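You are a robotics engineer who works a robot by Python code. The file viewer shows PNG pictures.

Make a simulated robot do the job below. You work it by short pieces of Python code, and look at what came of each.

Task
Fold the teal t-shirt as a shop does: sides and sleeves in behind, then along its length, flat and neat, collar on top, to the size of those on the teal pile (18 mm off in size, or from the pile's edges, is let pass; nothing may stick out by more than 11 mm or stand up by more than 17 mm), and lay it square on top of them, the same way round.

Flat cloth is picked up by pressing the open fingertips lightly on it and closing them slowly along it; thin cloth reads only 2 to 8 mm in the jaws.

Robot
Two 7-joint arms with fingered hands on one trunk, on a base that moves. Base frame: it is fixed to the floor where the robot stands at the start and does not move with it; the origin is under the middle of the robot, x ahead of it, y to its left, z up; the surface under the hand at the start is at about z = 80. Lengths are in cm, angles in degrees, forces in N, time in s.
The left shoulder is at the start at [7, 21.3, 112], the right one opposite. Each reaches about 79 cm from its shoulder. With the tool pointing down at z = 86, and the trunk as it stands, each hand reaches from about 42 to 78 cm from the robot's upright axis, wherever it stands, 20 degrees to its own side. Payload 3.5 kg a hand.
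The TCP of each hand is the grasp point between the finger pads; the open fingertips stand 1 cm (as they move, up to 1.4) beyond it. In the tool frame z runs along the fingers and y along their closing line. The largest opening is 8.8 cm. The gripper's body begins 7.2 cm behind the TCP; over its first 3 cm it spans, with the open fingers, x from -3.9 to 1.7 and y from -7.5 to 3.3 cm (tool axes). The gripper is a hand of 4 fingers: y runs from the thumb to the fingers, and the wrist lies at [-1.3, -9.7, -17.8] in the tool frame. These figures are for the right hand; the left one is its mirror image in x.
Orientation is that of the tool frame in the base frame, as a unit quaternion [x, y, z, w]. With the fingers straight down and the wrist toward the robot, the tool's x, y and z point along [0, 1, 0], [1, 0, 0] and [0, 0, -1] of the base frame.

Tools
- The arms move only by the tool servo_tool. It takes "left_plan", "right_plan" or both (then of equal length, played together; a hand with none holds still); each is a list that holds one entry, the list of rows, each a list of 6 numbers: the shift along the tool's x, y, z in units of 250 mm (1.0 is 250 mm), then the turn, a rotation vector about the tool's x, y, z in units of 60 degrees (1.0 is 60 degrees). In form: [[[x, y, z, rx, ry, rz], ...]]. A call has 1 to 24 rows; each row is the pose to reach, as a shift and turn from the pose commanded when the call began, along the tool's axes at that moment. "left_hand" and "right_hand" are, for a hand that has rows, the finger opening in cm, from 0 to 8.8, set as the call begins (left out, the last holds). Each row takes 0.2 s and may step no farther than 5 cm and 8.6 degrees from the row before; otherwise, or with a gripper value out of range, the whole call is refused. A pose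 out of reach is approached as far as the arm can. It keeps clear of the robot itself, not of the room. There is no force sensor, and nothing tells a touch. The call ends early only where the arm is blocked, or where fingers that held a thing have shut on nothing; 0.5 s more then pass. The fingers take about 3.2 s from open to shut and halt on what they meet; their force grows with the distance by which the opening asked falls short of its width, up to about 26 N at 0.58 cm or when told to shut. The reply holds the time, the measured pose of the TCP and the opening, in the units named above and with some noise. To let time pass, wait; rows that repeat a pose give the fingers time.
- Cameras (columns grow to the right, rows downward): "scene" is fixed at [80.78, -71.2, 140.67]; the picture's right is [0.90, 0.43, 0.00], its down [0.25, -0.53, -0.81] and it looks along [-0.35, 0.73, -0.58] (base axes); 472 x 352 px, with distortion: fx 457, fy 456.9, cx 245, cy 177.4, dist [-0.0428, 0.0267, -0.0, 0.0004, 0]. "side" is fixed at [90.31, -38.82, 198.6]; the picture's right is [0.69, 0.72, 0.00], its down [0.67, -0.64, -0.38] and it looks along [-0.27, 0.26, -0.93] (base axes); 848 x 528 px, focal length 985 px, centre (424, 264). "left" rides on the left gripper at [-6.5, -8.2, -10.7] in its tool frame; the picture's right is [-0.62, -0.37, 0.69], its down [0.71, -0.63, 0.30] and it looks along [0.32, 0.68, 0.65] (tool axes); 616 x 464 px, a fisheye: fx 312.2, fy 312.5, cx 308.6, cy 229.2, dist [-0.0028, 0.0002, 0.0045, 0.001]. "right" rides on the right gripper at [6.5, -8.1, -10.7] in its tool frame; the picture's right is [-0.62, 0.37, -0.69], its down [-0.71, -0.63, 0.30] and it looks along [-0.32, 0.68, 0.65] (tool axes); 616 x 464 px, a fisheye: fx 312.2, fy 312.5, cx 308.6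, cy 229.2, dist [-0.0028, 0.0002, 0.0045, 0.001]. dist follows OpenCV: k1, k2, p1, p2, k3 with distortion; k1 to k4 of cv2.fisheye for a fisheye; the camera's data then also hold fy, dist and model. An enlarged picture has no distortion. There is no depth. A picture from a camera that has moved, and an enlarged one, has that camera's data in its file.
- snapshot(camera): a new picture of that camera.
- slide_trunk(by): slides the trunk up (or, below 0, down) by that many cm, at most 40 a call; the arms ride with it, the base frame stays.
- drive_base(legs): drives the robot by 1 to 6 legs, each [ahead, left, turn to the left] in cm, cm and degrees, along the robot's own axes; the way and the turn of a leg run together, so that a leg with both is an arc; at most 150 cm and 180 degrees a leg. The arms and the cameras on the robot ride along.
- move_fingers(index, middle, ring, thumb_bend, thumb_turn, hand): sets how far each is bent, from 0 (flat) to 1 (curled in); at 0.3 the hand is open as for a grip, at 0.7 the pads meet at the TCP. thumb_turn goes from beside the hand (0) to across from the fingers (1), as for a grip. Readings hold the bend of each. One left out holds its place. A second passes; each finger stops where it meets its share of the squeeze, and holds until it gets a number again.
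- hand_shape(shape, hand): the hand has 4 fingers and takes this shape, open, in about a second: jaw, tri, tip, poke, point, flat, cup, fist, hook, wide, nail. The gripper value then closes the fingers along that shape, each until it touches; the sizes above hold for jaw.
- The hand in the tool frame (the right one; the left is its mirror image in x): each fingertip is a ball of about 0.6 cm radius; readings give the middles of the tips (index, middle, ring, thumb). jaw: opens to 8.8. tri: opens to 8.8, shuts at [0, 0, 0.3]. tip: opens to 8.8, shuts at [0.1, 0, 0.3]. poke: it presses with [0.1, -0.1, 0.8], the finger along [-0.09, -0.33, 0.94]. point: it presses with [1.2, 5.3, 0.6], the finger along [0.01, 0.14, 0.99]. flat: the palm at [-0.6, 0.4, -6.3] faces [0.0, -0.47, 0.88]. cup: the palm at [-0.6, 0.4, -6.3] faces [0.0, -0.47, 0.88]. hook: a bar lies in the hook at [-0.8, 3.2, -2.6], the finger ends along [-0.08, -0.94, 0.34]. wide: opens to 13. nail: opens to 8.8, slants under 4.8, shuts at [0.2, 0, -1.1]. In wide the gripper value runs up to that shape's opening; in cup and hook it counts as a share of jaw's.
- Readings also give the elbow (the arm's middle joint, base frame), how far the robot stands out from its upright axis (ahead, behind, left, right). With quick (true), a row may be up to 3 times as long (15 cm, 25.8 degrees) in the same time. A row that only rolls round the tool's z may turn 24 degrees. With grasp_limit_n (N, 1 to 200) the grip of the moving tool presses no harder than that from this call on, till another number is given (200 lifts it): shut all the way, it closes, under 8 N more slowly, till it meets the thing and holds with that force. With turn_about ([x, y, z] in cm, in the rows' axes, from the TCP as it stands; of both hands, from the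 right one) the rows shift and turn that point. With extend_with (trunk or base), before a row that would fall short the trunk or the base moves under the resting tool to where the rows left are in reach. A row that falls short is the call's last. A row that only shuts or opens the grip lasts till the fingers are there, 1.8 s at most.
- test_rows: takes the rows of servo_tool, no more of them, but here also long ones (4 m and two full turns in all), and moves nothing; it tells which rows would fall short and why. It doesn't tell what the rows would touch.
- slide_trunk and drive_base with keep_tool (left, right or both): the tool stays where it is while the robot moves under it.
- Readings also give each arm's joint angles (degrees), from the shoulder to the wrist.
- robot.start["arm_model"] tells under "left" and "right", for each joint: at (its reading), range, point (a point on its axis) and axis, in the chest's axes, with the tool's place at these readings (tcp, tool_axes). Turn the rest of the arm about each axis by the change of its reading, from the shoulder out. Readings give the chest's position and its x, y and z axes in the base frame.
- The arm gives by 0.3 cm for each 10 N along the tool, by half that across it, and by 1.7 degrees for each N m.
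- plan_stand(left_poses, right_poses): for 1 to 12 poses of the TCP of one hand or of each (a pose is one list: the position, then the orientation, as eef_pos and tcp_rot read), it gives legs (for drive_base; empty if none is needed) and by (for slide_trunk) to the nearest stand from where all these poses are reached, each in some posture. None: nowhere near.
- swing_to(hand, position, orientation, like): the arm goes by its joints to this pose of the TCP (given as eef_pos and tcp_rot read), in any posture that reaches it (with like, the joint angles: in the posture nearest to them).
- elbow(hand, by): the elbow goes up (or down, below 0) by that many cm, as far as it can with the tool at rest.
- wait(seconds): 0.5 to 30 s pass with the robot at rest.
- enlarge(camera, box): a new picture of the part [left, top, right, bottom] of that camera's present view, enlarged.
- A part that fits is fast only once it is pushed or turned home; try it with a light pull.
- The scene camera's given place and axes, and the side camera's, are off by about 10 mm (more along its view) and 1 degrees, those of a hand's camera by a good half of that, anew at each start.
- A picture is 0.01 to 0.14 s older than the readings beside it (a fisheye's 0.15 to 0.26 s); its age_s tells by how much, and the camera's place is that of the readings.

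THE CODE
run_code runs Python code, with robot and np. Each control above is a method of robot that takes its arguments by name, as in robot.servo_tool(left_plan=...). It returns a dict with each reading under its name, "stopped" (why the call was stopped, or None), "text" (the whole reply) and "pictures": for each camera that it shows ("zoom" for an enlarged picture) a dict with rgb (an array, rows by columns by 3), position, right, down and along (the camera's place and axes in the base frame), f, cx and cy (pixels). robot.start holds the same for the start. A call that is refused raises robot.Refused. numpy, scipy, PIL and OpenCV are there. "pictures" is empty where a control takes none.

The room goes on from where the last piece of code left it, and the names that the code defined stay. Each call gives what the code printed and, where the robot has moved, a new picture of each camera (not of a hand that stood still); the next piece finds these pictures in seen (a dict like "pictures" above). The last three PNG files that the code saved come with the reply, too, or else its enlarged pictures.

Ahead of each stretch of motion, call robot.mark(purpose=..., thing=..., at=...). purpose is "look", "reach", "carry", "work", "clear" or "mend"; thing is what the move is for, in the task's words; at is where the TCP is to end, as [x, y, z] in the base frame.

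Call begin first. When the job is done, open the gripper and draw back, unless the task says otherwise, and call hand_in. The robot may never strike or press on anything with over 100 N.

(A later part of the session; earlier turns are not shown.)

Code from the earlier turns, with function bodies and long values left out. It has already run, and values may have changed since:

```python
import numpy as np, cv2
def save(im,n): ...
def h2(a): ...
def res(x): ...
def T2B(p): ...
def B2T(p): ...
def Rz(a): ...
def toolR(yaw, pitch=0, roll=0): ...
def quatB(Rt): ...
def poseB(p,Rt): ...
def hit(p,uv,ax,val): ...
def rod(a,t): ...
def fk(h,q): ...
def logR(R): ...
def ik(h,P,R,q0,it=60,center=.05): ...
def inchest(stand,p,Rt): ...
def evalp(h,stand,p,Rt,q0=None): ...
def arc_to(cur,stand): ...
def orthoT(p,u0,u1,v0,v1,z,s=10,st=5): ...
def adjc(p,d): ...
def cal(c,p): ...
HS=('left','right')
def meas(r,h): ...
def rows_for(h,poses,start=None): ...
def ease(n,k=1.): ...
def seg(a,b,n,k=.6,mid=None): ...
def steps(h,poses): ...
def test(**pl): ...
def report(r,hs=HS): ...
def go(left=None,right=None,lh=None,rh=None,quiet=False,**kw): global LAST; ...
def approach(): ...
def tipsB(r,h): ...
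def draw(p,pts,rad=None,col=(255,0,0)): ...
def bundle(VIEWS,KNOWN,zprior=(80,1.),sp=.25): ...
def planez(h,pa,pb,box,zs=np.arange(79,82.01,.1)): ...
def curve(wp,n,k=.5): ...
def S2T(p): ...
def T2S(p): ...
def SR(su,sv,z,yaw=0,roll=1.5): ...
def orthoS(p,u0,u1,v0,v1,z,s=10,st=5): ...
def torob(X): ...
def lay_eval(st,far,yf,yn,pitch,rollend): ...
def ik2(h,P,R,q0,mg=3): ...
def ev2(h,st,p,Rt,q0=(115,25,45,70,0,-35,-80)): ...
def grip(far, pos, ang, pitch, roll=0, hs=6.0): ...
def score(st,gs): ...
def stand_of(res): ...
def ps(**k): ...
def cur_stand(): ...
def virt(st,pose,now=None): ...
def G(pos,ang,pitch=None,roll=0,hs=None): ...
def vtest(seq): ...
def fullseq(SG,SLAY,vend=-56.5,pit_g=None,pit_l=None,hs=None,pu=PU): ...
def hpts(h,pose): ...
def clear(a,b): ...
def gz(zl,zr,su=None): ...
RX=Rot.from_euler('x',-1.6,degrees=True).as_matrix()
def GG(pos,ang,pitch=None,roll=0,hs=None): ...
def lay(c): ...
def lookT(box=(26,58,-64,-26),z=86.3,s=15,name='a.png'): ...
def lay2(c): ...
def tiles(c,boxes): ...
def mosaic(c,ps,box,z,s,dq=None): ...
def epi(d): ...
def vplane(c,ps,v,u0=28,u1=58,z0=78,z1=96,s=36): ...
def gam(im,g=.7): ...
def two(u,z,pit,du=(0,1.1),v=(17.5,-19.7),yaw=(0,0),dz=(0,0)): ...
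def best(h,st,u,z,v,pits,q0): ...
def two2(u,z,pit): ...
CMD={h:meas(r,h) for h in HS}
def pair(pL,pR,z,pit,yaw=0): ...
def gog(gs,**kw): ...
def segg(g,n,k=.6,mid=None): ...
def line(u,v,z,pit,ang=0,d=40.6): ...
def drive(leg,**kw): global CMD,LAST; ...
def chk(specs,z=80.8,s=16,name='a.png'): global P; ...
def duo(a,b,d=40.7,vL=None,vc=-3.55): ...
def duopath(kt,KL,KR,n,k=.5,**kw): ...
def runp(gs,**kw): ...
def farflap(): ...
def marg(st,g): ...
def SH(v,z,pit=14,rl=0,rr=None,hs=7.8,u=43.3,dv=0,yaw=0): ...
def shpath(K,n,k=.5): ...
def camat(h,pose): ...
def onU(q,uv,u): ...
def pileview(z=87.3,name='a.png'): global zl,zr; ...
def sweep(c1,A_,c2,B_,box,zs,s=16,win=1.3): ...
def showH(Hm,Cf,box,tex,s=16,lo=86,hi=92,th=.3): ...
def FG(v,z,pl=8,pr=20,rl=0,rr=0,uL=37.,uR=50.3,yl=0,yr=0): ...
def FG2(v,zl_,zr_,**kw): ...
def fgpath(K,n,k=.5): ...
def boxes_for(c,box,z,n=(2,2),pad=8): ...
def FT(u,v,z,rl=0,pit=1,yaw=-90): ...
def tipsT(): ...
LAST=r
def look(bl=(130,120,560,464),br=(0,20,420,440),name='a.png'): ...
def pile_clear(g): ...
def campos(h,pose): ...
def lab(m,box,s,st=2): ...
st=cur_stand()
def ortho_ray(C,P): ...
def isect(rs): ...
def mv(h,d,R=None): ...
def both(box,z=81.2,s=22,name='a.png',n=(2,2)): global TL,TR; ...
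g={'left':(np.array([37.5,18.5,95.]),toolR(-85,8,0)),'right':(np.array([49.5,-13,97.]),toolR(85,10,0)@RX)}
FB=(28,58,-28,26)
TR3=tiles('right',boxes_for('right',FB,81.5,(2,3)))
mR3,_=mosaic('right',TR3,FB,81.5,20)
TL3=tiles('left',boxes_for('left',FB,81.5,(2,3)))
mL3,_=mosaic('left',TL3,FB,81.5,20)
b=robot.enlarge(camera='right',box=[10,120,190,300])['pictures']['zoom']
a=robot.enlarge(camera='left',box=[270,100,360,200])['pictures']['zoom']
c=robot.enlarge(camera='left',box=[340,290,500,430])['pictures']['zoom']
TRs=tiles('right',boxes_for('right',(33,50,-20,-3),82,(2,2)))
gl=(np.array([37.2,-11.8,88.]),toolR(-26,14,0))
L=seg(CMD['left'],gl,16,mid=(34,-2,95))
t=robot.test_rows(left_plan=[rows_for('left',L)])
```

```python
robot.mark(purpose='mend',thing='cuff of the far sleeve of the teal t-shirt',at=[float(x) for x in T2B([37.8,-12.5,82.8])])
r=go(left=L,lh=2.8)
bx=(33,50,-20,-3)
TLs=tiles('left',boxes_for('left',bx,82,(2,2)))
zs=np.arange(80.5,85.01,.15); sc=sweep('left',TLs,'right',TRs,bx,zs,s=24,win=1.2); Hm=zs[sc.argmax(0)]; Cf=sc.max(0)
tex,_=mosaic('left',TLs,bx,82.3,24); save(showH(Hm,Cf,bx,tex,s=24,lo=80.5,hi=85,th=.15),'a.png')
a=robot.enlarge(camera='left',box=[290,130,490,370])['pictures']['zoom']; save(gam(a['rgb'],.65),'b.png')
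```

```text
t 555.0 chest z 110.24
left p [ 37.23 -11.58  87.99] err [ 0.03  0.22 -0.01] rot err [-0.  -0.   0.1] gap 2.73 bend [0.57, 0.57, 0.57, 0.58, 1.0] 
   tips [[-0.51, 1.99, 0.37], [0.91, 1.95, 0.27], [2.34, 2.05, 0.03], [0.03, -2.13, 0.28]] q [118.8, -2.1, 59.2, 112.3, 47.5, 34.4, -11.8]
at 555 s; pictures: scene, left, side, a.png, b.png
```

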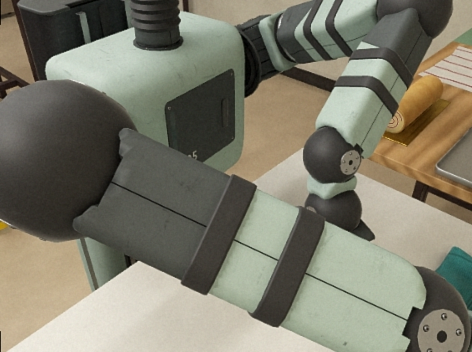

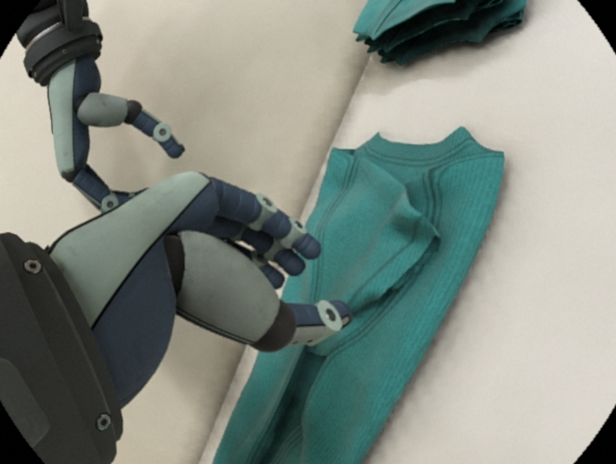

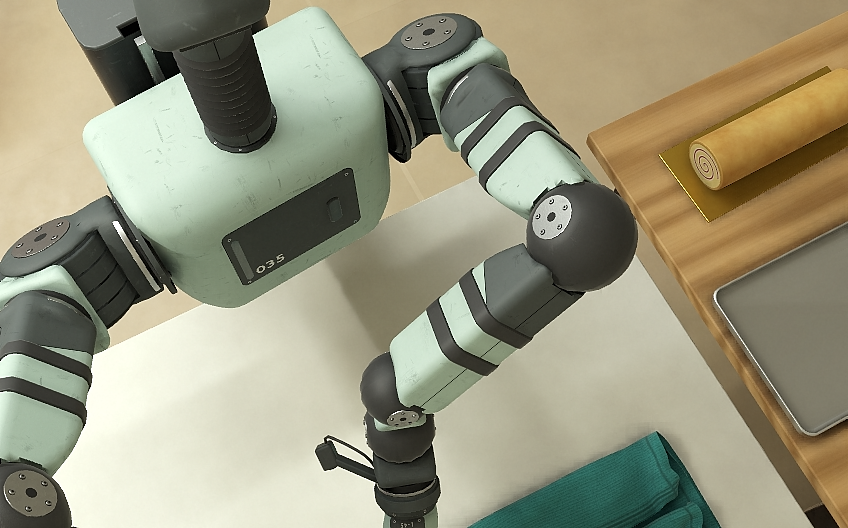

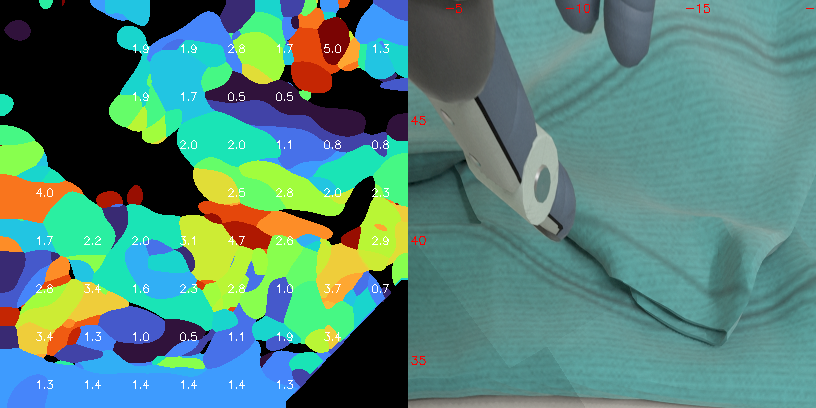

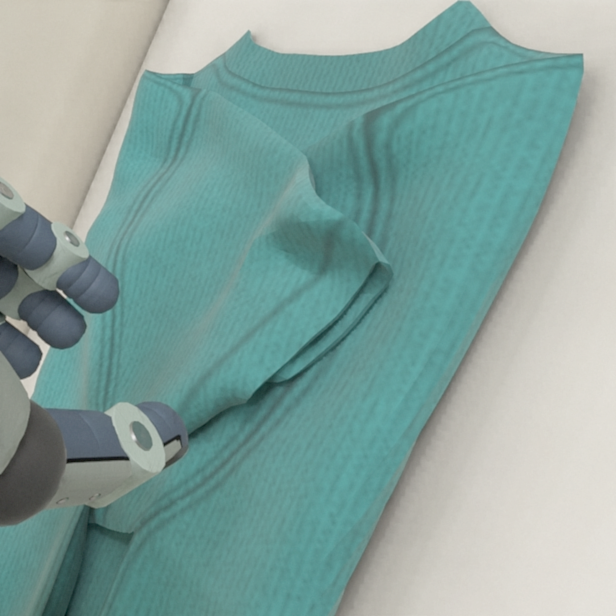

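```python
Rl=toolR(-30,8,0); gl=(np.array([38.3,-12.95,82.3]),Rl)
r=go(left=seg(CMD['left'],gl,6,mid=(38.2,-12.8,85))); print(B2T(tipsB(r,'left')).round(2))
a=robot.enlarge(camera='left',box=[240,190,440,390])['pictures']['zoom']; save(gam(a['rgb']),'b.png')
```

```text
t 556.5 chest z 110.19
left p [ 38.43 -12.67  82.29] err [ 0.13  0.28 -0.01] rot err [ 0.1 -0.1 -0.1] gap 2.73 bend [0.57, 0.57, 0.57, 0.58, 1.0] 
   tips [[-0.51, 1.99, 0.37], [0.91, 1.95, 0.27], [2.34, 2.05, 0.03], [0.03, -2.13, 0.28]] q [110.4, -2.7, 54.7, 102.5, 36.7, 29.5, -25.8]
[[ 39.93 -14.11  82.13]
 [ 40.59 -12.86  82.32]
 [ 41.35 -11.67  82.68]
 [ 36.66 -11.57  81.76]]
at 557 s; pictures: scene, left, side, b.png
```

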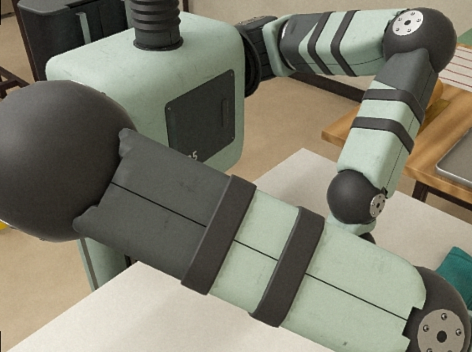

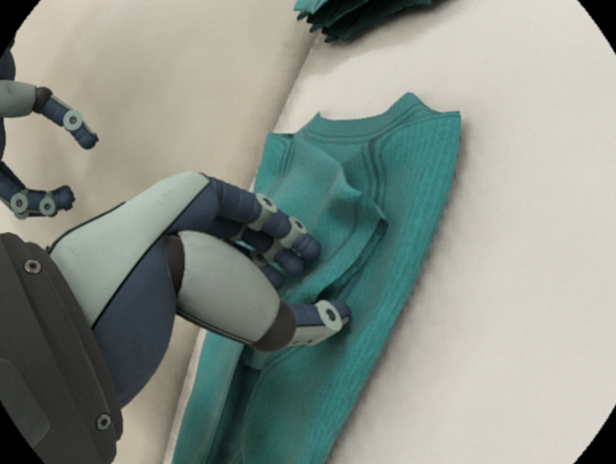

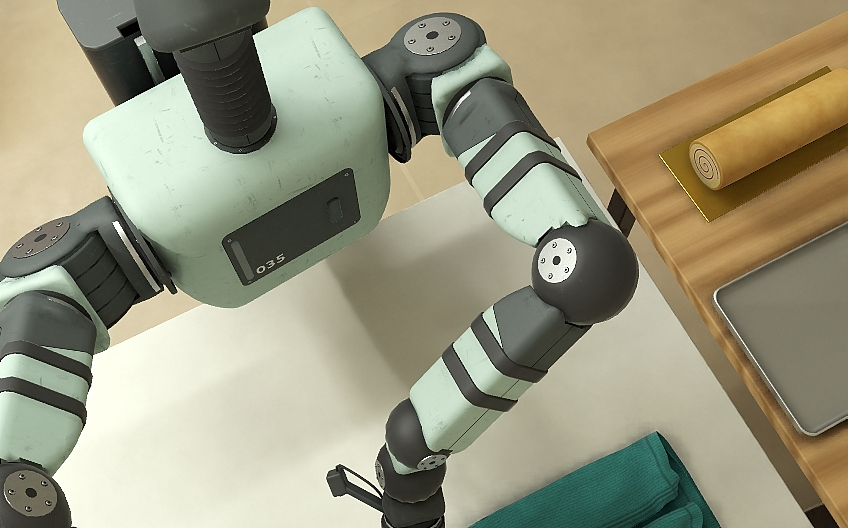

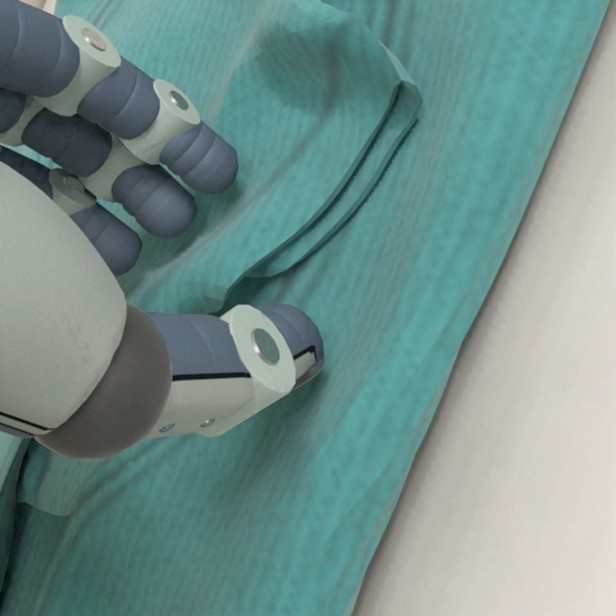

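```python
r=go(left=seg(CMD['left'],mv('left',[.4,-.3,.05]),3),lh=1.7); print(B2T(tipsB(r,'left')).round(2))
r=go(left=seg(CMD['left'],mv('left',[.25,-.2,-.1]),5),lh=0); print(B2T(tipsB(r,'left')).round(2))
robot.mark(purpose='mend',thing='cuff of the far sleeve of the teal t-shirt',at=[float(x) for x in T2B([39,-13,86.3])])
r=go(left=seg(CMD['left'],mv('left',[0,.3,4.2]),6))
_=look(bl=(220,120,460,400),br=(0,100,240,340))
```

```text
t 557.6 chest z 110.19
left p [ 38.74 -13.01  82.35] err [0.04 0.24 0.  ] rot err [ 0. -0. -0.] gap 1.22 bend [0.69, 0.69, 0.68, 0.66, 1.0] 
   tips [[-0.54, 0.87, 0.19], [0.96, 0.93, 0.07], [2.22, 0.88, -0.03], [-0.12, -0.1, -0.05]] q [110.3, -3.2, 54.8, 101.3, 36.6, 28.7, -26.1]
[[ 39.25 -13.92  82.23]
 [ 40.02 -12.65  82.46]
 [ 40.59 -11.53  82.64]
 [ 38.59 -13.07  82.38]]
t 559.4 chest z 110.19
left p [ 39.   -13.22  82.18] err [ 0.05  0.23 -0.07] rot err [ 0. -0. -0.] gap 0.21 bend [0.69, 0.71, 0.71, 0.7, 1.0] 
   tips [[-0.57, 0.84, 0.3], [0.81, 0.48, 0.13], [2.31, 0.24, -0.01], [-0.02, -0.18, -0.01]] q [109.9, -3.6, 54.6, 100.3, 36.3, 28.4, -26.5]
[[ 39.48 -14.13  81.94]
 [ 39.83 -12.76  82.17]
 [ 40.35 -11.34  82.38]
 [ 38.84 -13.15  82.17]]
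t 561.0 chest z 110.19
left p [ 39.01 -12.91  86.46] err [0.06 0.24 0.01] rot err [ 0. -0. -0.] gap 0.06 bend [0.68, 0.71, 0.71, 0.71, 1.0] 
   tips [[-0.48, 0.84, 0.44], [0.9, 0.45, 0.18], [2.23, 0.1, -0.02], [0.0, -0.14, -0.09]] q [115.9, -1.5, 57.8, 103.2, 39.4, 24.1, -24.1]
at 561 s; pictures: scene, left, side, a.png
```

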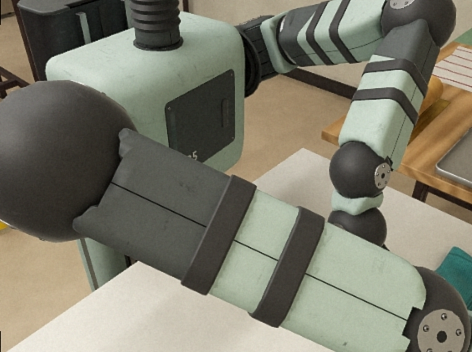

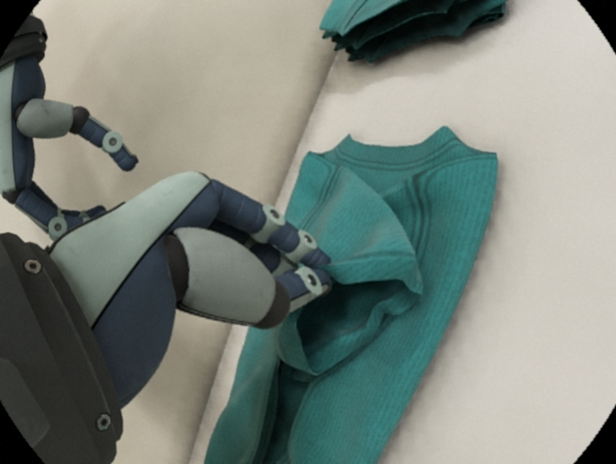

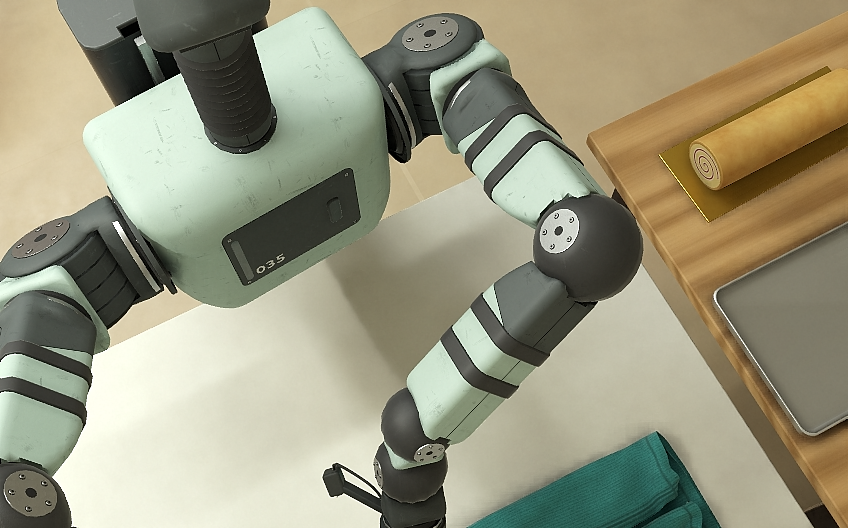

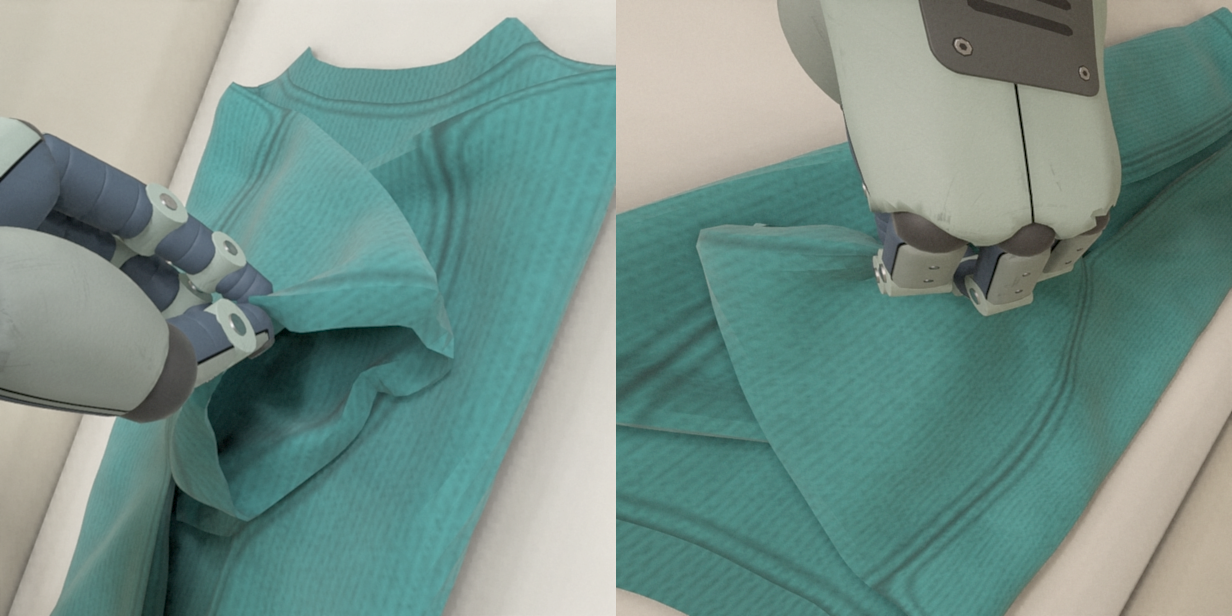

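```python
r=go(left=seg(CMD['left'],(np.array([39.35,-13.1,82.7]),Rl),6),quiet=True)
robot.mark(purpose='clear',thing='cuff of the far sleeve of the teal t-shirt',at=[float(x) for x in T2B([37,-10,90])])
r=go(left=seg(CMD['left'],(np.array([38.5,-12.6,83.2]),Rl),5),lh=3.0,quiet=True)
r=go(left=seg(CMD['left'],(np.array([35.5,-4,92.]),toolR(-55,10,0)),8,mid=(37.5,-11.5,89)))
both((29,57,-27,0),z=81.7)
a=robot.enlarge(camera='left',box=[270,60,470,280])['pictures']['zoom']; save(gam(a['rgb'],.65),'b.png')
```

```text
t 566.6 chest z 110.17
left p [35.51 -3.79 91.88] err [ 0.01  0.21 -0.12] rot err [-0.   0.   0.1] gap 3.09 bend [0.56, 0.56, 0.56, 0.56, 1.0] 
   tips [[-0.44, 2.08, 0.29], [0.9, 2.05, 0.33], [2.3, 2.14, -0.08], [0.02, -2.18, 0.2]] q [127.7, 23.4, 50.8, 120.4, 21.9, 10.6, -59.4]
at 567 s; pictures: scene, left, side, a.png, b.png
```

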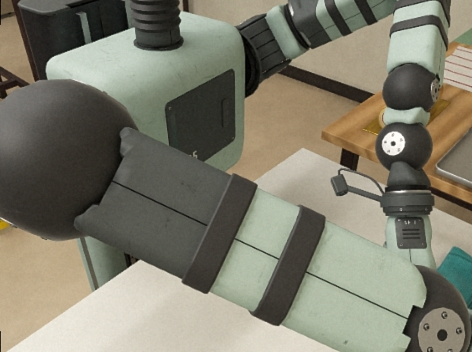

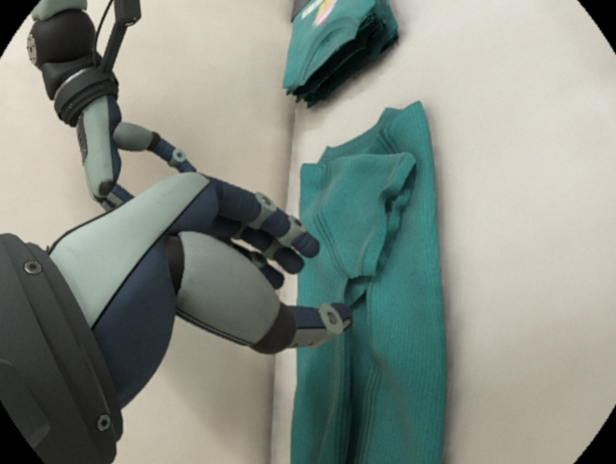

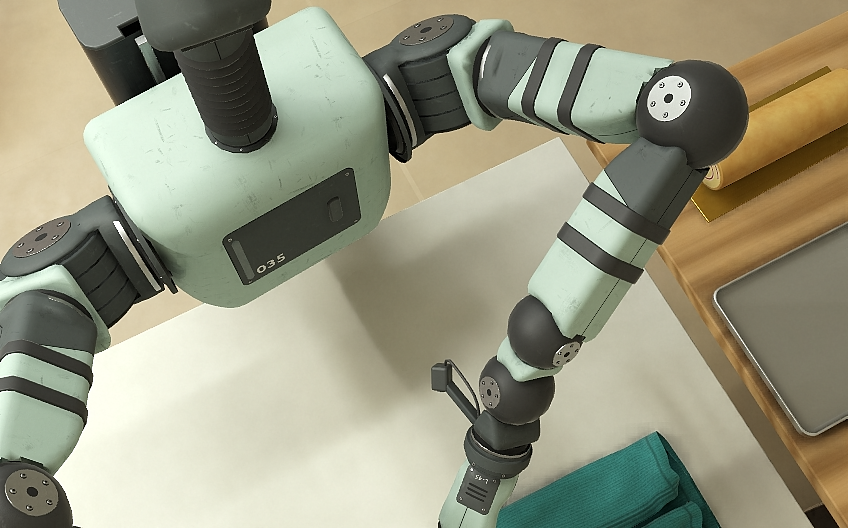

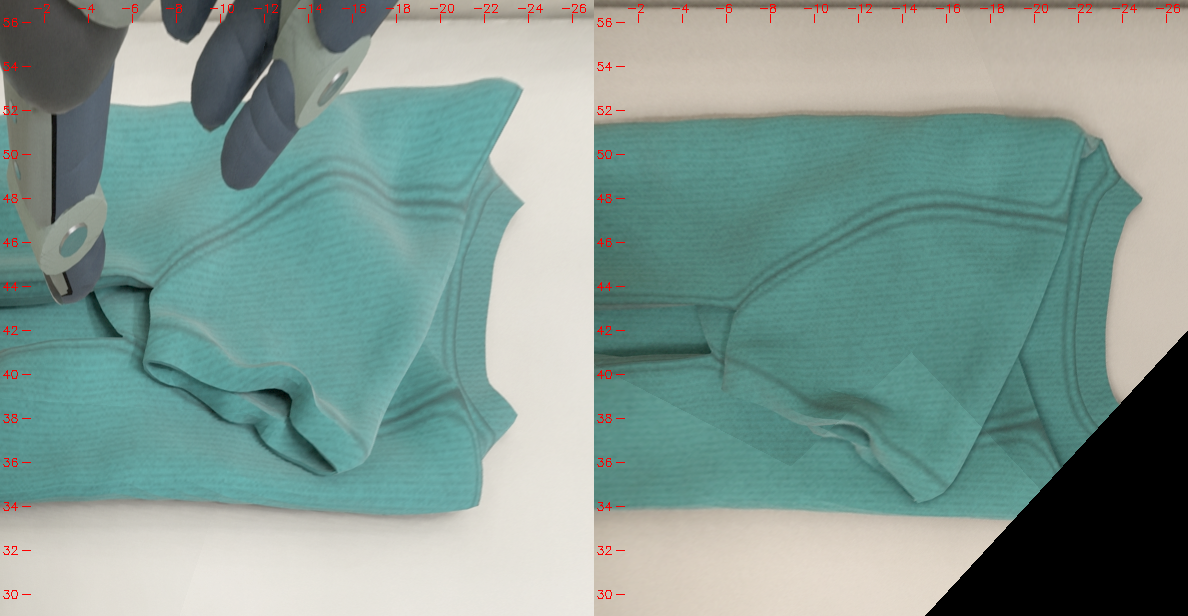

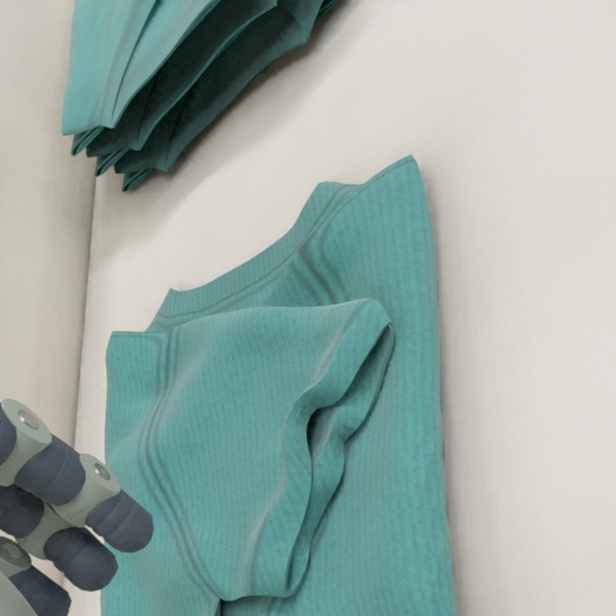

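```python
g={'left':(np.array([36.2,-4.6,81.6]),toolR(-88,12,0)),'right':(np.array([48.6,-11.7,81.8]),toolR(90,5,0)@RX)}
gs=segg(g,10,mid={'left':(36,-4.5,87),'right':(48.7,-11.8,88)}); print([round(clear(x['left'],x['right']),1) for x in gs],marg(st,g),pile_clear(g))
robot.mark(purpose='reach',thing='side flaps of the teal t-shirt',at=[float(x) for x in T2B(g['right'][0])])
r=runp(gs,rh=7.0); print(B2T(tipsB(r,'left')).round(2),B2T(tipsB(r,'right')).round(2))
_=look(bl=(240,100,520,420),br=(60,100,400,440))
```

```text
[8.1, 7.7, 7.2, 6.9, 6.8, 6.7, 6.8, 6.9, 7.1, 7.2] [np.float64(40.51695126524413), np.float64(41.239768149941845)] [(23.7, 8, 'wall', 18.0), (11.0, 0, 'wall', 4.0)]
[1.4 4.4] [2.1 0.9]
t 569.8 chest z 110.17
left p [36.2  -4.37 81.6 ] err [0.   0.23 0.  ] rot err [-0.1  0.  -0. ] gap 3.09 bend [0.56, 0.56, 0.56, 0.56, 1.0] 
   tips [[-0.44, 2.08, 0.29], [0.9, 2.05, 0.33], [2.3, 2.14, -0.08], [0.02, -2.18, 0.2]] q [112.2, 18.0, 42.8, 104.1, 7.5, -6.5, -99.1]
right p [ 48.67 -11.51  81.84] err [0.07 0.19 0.04] rot err [-0.3 -0.  -0.2] gap 7.27 bend [0.38, 0.39, 0.38, 0.36, 0.98] 
   tips [[0.52, 4.13, 0.24], [-0.9, 4.07, 0.31], [-2.35, 4.17, 0.06], [0.06, -4.22, 0.29]] q [108.0, 18.8, 31.6, 72.8, -3.6, -35.1, -92.4]
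[[35.9  -6.46 81.24]
 [37.22 -6.39 81.48]
 [38.51 -6.43 82.18]
 [36.19 -2.19 81.39]] [[ 48.18  -7.38  81.65]
 [ 49.6   -7.44  81.7 ]
 [ 51.02  -7.35  82.08]
 [ 48.63 -15.73  81.45]]
at 570 s; pictures: scene, right, left, side, a.png
```

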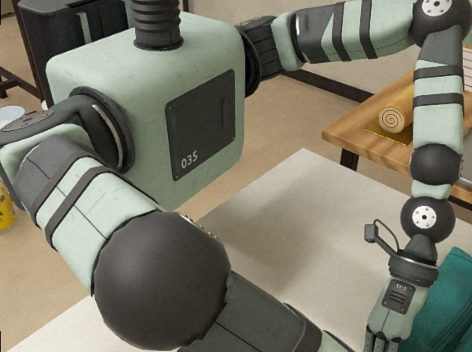

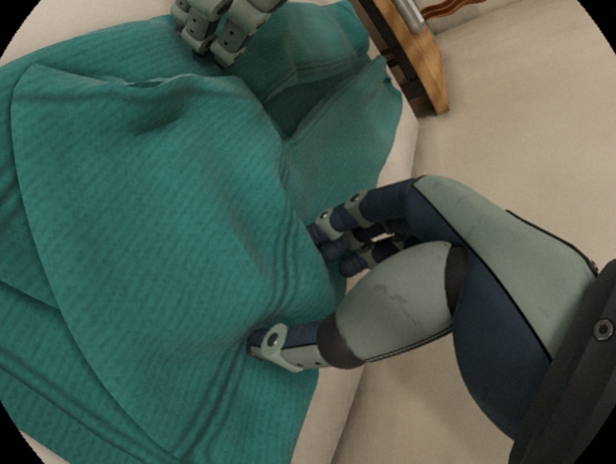

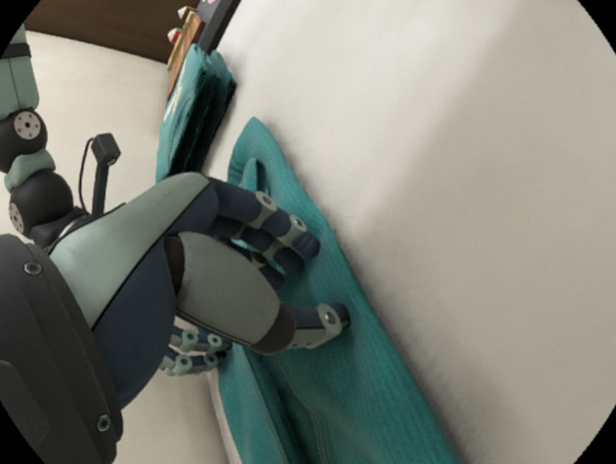

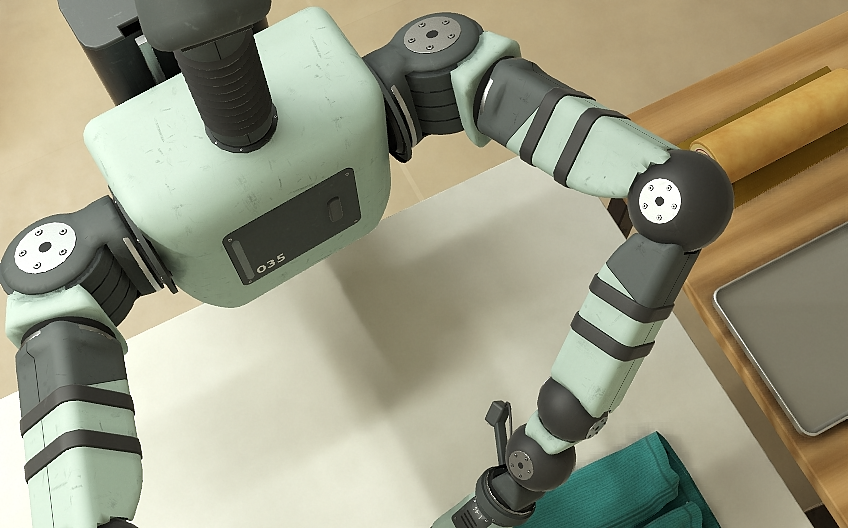

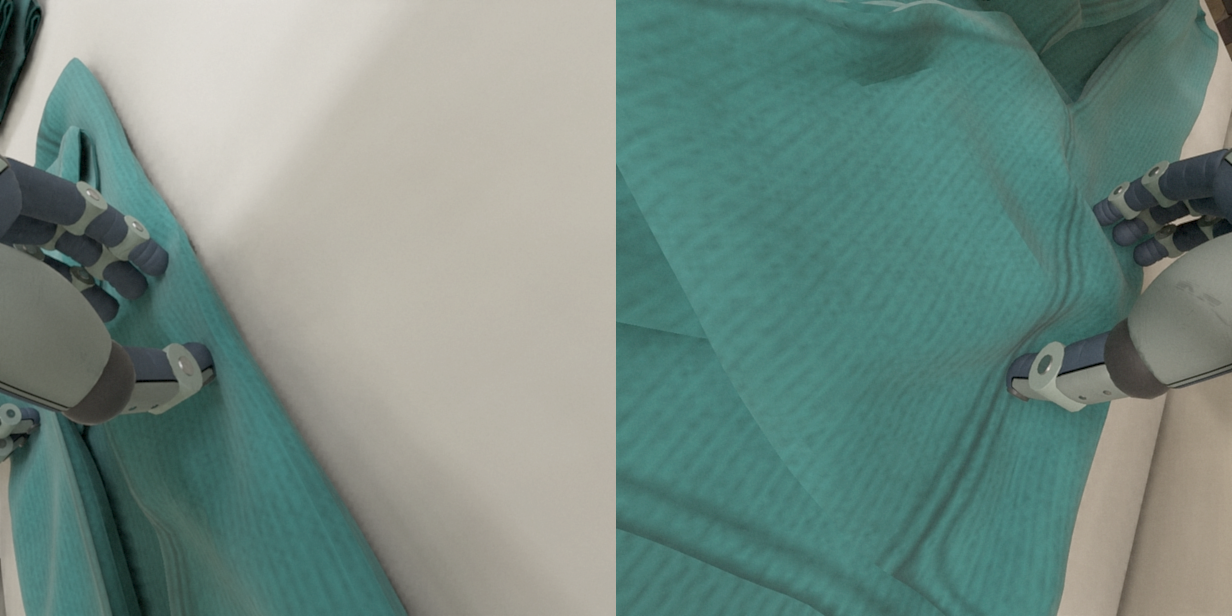

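```python
robot.mark(purpose='work',thing='side flaps of the teal t-shirt (smooth outward)',at=[float(x) for x in T2B([50.3,-11.7,81.8])])
r=gog(segg({'left':mv('left',[-.7,0,0]),'right':mv('right',[1.7,0,0])},6))
g={'left':(np.array([35.5,-2,92.]),toolR(-85,10,0)),'right':(np.array([49.6,-11,97.]),toolR(87,10,0)@RX)}
robot.mark(purpose='reach',thing='hem of the teal t-shirt',at=[float(x) for x in T2B([37.5,22,81.5])])
r=runp(segg(g,8,mid={'left':(35.5,-4.6,87),'right':(50.3,-11.7,89)}),rh=3.6)
TR3=tiles('right',boxes_for('right',FB,81.5,(2,3))); mR3,_=mosaic('right',TR3,FB,81.5,20); save(lab(mR3,FB,20),'a.png')
bx=(29,57,-27,10); TL3=tiles('left',boxes_for('left',bx,81.5,(2,2))); mL3,_=mosaic('left',TL3,bx,81.5,20); save(lab(mL3,bx,20),'b.png')
```

```text
t 572.1 chest z 110.17
left p [35.58 -4.43 81.59] err [ 0.08  0.17 -0.01] rot err [-0.1 -0.1 -0. ] gap 3.09 bend [0.57, 0.56, 0.56, 0.56, 1.0] 
   tips [[-0.44, 2.08, 0.29], [0.9, 2.05, 0.33], [2.3, 2.14, -0.08], [0.02, -2.18, 0.2]] q [112.5, 18.3, 42.7, 105.7, 7.5, -5.3, -99.0]
right p [ 50.35 -11.44  81.82] err [0.05 0.26 0.02] rot err [-0.1 -0.1 -0.2] gap 5.19 bend [0.47, 0.47, 0.53, 0.46, 0.99] 
   tips [[0.48, 3.07, 0.33], [-0.87, 3.06, 0.29], [-2.33, 2.46, 0.04], [-0.01, -3.31, 0.28]] q [105.6, 17.2, 32.2, 66.2, -4.0, -38.9, -91.8]
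[1.8 0.6] [2.5 1. ]
STOPPED stopped in row 5 (right hand): the held thing left the tool; the commanded pose is now the measured one
t 573.6 chest z 110.16
left p [35.43 -3.72 87.13] err [-0.07 -1.72 -4.87] rot err [-0.1 -1.1 -1.5] gap 3.09 bend [0.57, 0.56, 0.56, 0.56, 1.0] 
   tips [[-0.44, 2.08, 0.29], [0.9, 2.05, 0.33], [2.3, 2.14, -0.08], [-0.01, -2.1, 0.2]] q [120.1, 21.9, 45.6, 109.1, 11.3, -10.0, -94.0]
right p [ 50.12 -11.3   89.62] err [ 0.52 -0.3  -7.38] rot err [-0.3  2.3  1.3] gap 3.21 bend [0.54, 0.54, 0.54, 0.57, 1.0] 
   tips [[0.43, 2.26, 0.38], [-0.93, 2.42, 0.37], [-2.33, 2.43, 0.0], [-0.01, -2.36, 0.16]] q [117.6, 19.4, 31.9, 75.0, -1.9, -37.8, -88.4]
at 574 s; pictures: scene, right, left, side, a.png, b.png
```

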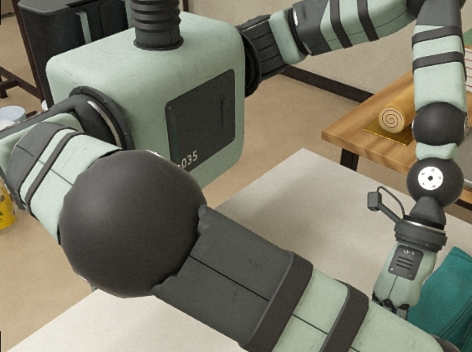

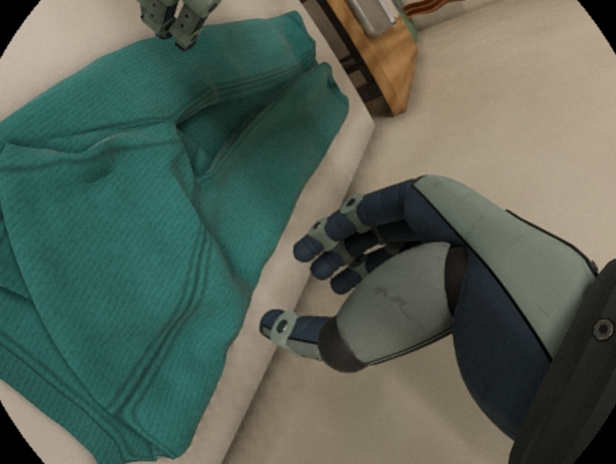

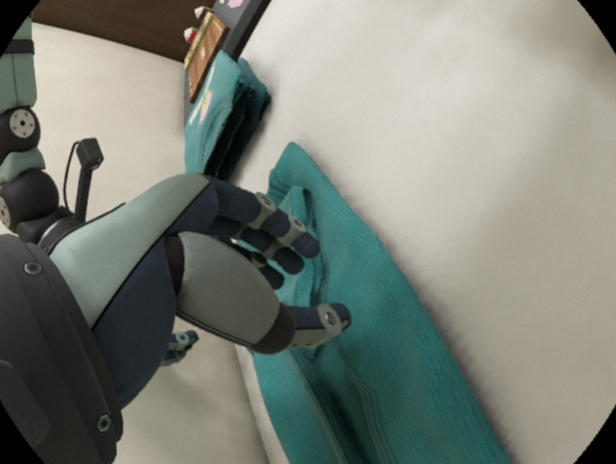

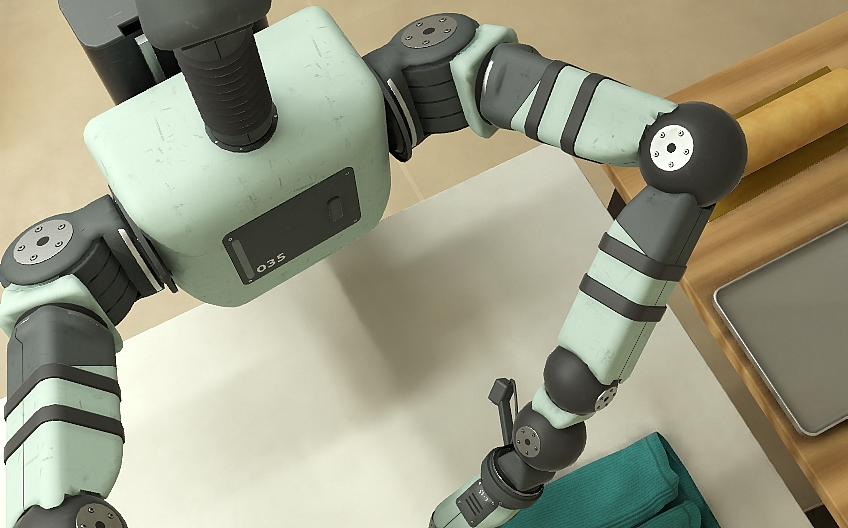

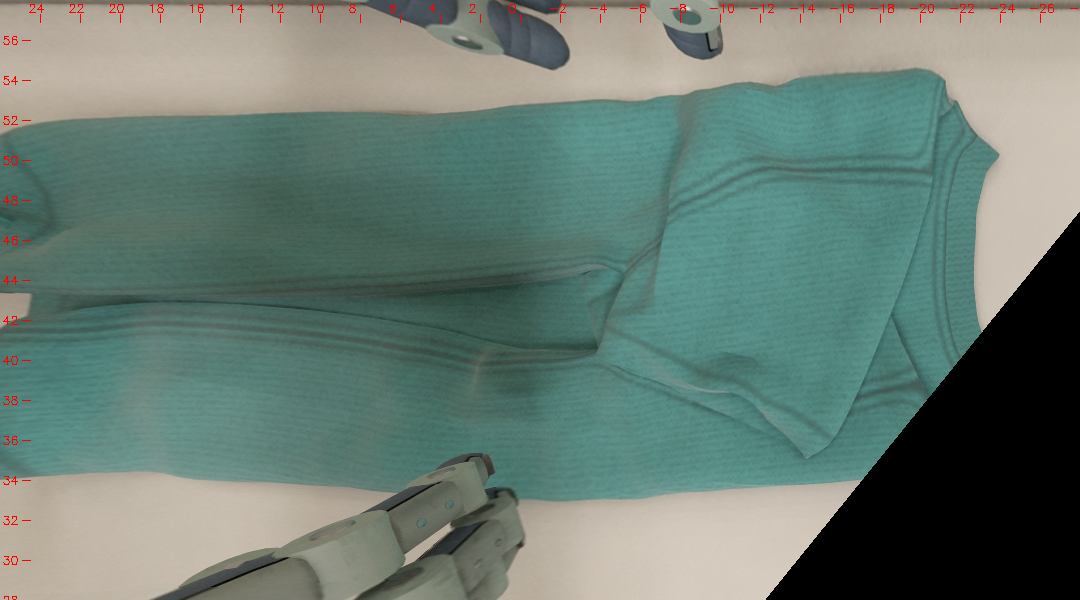

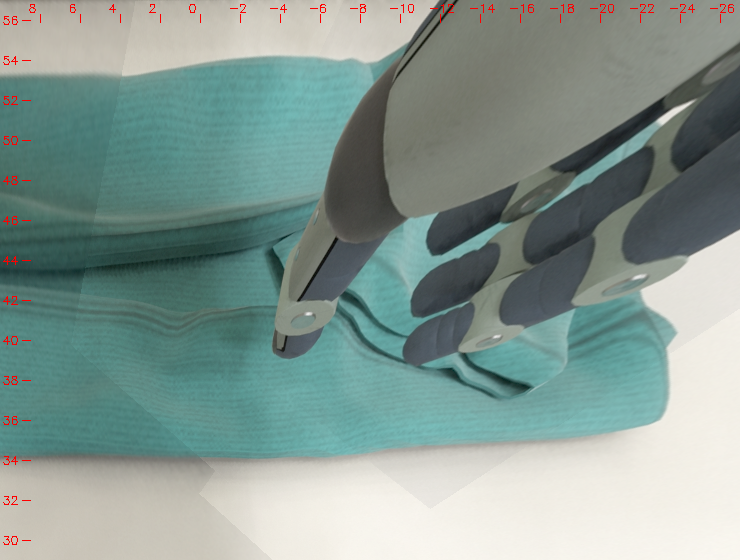

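```python
print(LAST['text'][:900])
CMD={h:meas(LAST,h) for h in HS}
g={'left':(np.array([35.5,1,94.]),toolR(-80,10,0)),'right':(np.array([49.6,-16,97.]),toolR(87,10,0)@RX)}
robot.mark(purpose='clear',thing='side flaps of the teal t-shirt',at=[float(x) for x in T2B(g['right'][0])])
r=runp(segg(g,6))
TR3=tiles('right',boxes_for('right',FB,81.5,(2,3))); mR3,_=mosaic('right',TR3,FB,81.5,20); save(lab(mR3,FB,20),'a.png')
bx=(29,57,-27,10); TL3=tiles('left',boxes_for('left',bx,81.5,(2,2))); mL3,_=mosaic('left',TL3,bx,81.5,20); save(lab(mL3,bx,20),'b.png')
b=robot.enlarge(camera='right',box=[20,90,280,370])['pictures']['zoom']; save(gam(b['rgb'],.6),'c.png')
```

```text
t: 573.6
left_eef_pos: [83.5, -27.66, 87.13]
left_tcp_rot: [0.989, -0.113, 0.095, 0.02]
left_finger_gap: 3.09
left_shape: jaw
left_bend: [0.57, 0.56, 0.56, 0.56, 1.0]
left_fingertips: [[-0.44, 2.08, 0.29], [0.9, 2.05, 0.33], [2.3, 2.14, -0.08], [-0.01, -2.1, 0.2]]
left_joint angles: [120.1, 21.9, 45.6, 109.1, 11.3, -10.0, -94.0]
left_elbow: [76.29, 5.01, 122.49]
right_eef_pos: [95.42, -39.11, 89.62]
right_tcp_rot: [0.157, 0.985, 0.004, 0.069]
right_finger_gap: 3.21
right_shape: jaw
right_bend: [0.54, 0.54, 0.54, 0.57, 1.0]
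right_fingertips: [[0.43, 2.26, 0.38], [-0.93, 2.42, 0.37], [-2.33, 2.43, 0.0], [-0.01, -2.36, 0.16]]
right_joint angles: [117.6, 19.4, 31.9, 75.0, -1.9, -37.8, -88.4]
right_elbow: [65.4, -53.99, 121.2]
left joints allow a turn about the tool's z of: [100.0, -130.0]
right joints allow a turn about the tool's z of: [160.0, -60.0]
trunk travel left (down, up): [-66.5, 17
[1.8 1.4] [1.9 0.6]
t 575.3 chest z 110.16
left p [35.52  1.01 94.03] err [0.02 0.01 0.03] rot err [-0.1 -0.1 -0.1] gap 3.09 bend [0.57, 0.56, 0.56, 0.56, 1.0] 
   tips [[-0.44, 2.08, 0.29], [0.9, 2.05, 0.33], [2.3, 2.14, -0.08], [-0.01, -2.1, 0.2]] q [131.9, 31.1, 44.7, 113.6, 15.3, -16.8, -88.1]
right p [ 49.64 -16.06  96.93] err [ 0.04 -0.06 -0.07] rot err [ 0.1  0.2 -0.2] gap 3.38 bend [0.54, 0.54, 0.54, 0.56, 1.0] 
   tips [[0.43, 2.26, 0.38], [-0.92, 2.37, 0.35], [-2.33, 2.43, 0.0], [-0.01, -2.36, 0.16]] q [129.8, 25.9, 28.5, 81.0, -0.9, -42.3, -88.3]
at 575 s; pictures: scene, right, left, side, a.png, b.png, c.png
```

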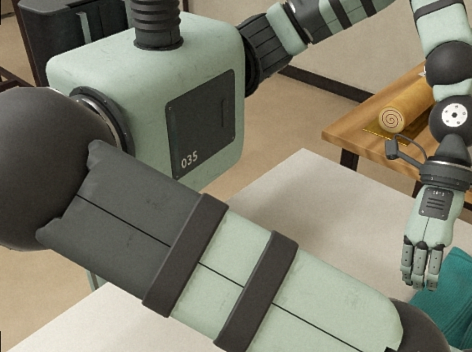

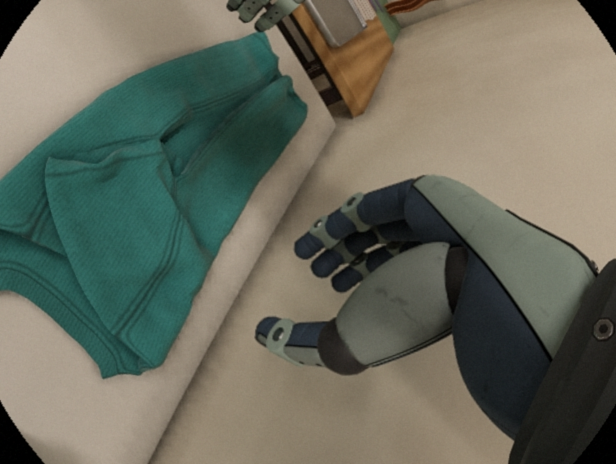

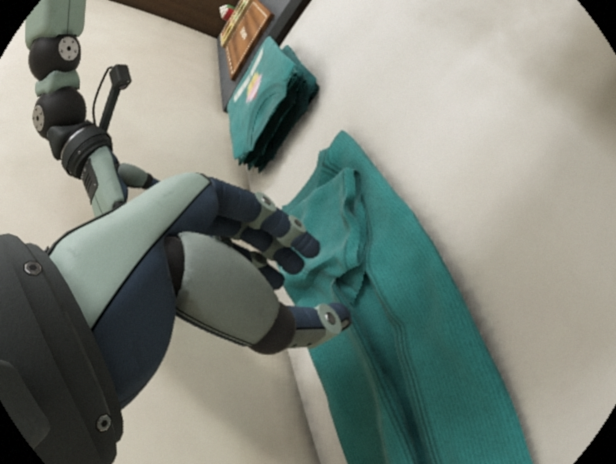

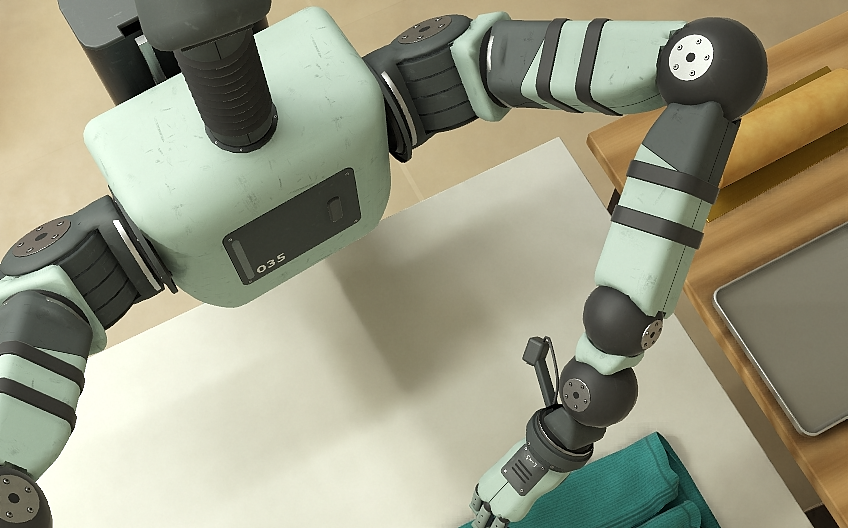

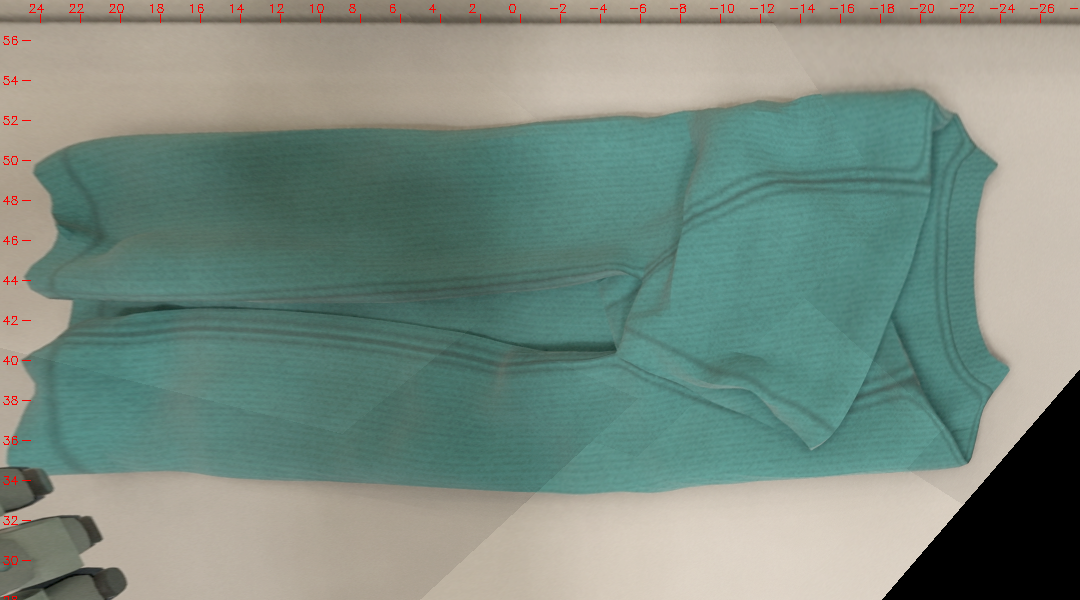

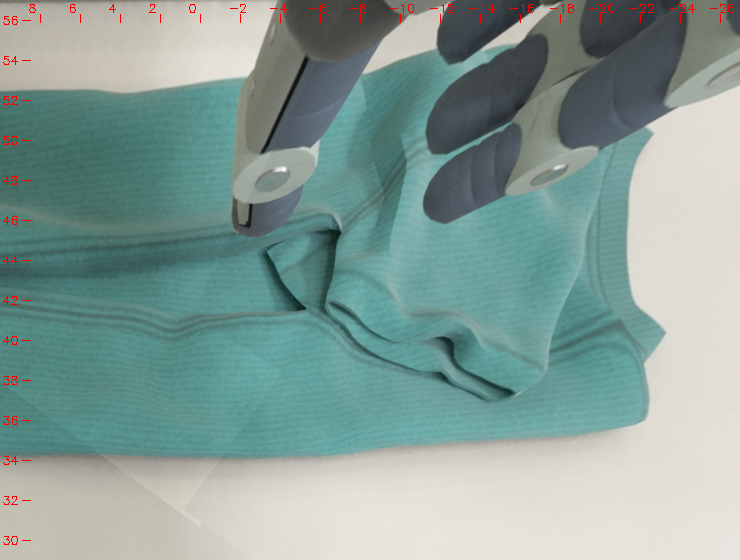

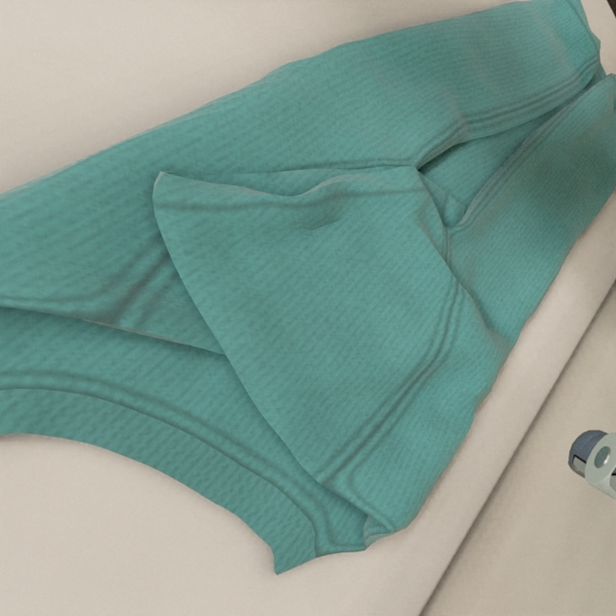

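```python
for sp,pl,pr in [(8.5,6,3),(8.5,10,3),(9,10,5),(9.5,10,6),(10,8,6)]:
    g=FG(22,81.4,pl,pr,-6,0,42.6-sp/2,42.6+sp/2); print(sp,pl,pr,round(clear(g['left'],g['right']),1),end=' | ')
print()
poses={'hem':FG(22,81.4,10,5,-6,0,38,47.2),'hem5':FG(22,81.4,10,5,-6,6,38,47.2),'top':FG(0,100,8,5,0,0,39,48.2),'down':FG(-18.5,83.5,10,5,0,0,39.8,49),'sh':FG(-21.5,81.5,8,10,8,8,37.5,51)}
for s_ in [(-9.8,-7.7,5,110.2),(-9.8,-5,10,110.2),(-9.8,-5,15,110.2),(-9.8,-5,20,110.2),(-9.8,-5,15,105),(-9.8,-7.7,18,110.2),(-9.8,-7.7,22,110.2),(-9.6,-25,-12.3,110.2),(-9.6,-20,-5,110.2)]:
    print(s_,{k:np.round(marg(s_,g)).astype(int).tolist() for k,g in poses.items()})
```

```text
8.5 6 3 2.6 | 8.5 10 3 3.1 | 9 10 5 3.3 | 9.5 10 6 3.6 | 10 8 6 3.9 | 
(-9.8, -7.7, 5, 110.2) {'hem': [43, -5], 'hem5': [43, -4], 'top': [44, 32], 'down': [24, 44], 'sh': [13, 49]}
(-9.8, -5, 10, 110.2) {'hem': [45, -1], 'hem5': [45, 0], 'top': [42, 45], 'down': [11, 52], 'sh': [-1, 47]}
(-9.8, -5, 15, 110.2) {'hem': [43, 9], 'hem5': [43, 15], 'top': [34, 48], 'down': [0, 48], 'sh': [-3, 50]}
(-9.8, -5, 20, 110.2) {'hem': [38, 21], 'hem5': [38, 27], 'top': [27, 44], 'down': [-2, 44], 'sh': [-5, 45]}
(-9.8, -5, 15, 105) {'hem': [44, 11], 'hem5': [44, 18], 'top': [33, 43], 'down': [3, 40], 'sh': [-3, 45]}
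(-9.8, -7.7, 18, 110.2) {'hem': [42, 7], 'hem5': [42, 14], 'top': [33, 47], 'down': [3, 46], 'sh': [-3, 53]}
(-9.8, -7.7, 22, 110.2) {'hem': [38, 17], 'hem5': [38, 24], 'top': [27, 44], 'down': [-2, 42], 'sh': [-4, 50]}
(-9.6, -25, -12.3, 110.2) {'hem': [38, -24], 'hem5': [38, -24], 'top': [15, -9], 'down': [32, -1], 'sh': [31, 0]}
(-9.6, -20, -5, 110.2) {'hem': [39, -17], 'hem5': [39, -16], 'top': [32, -3], 'down': [41, 22], 'sh': [42, 28]}
at 575 s; pictures: none, as the robot has not moved
```

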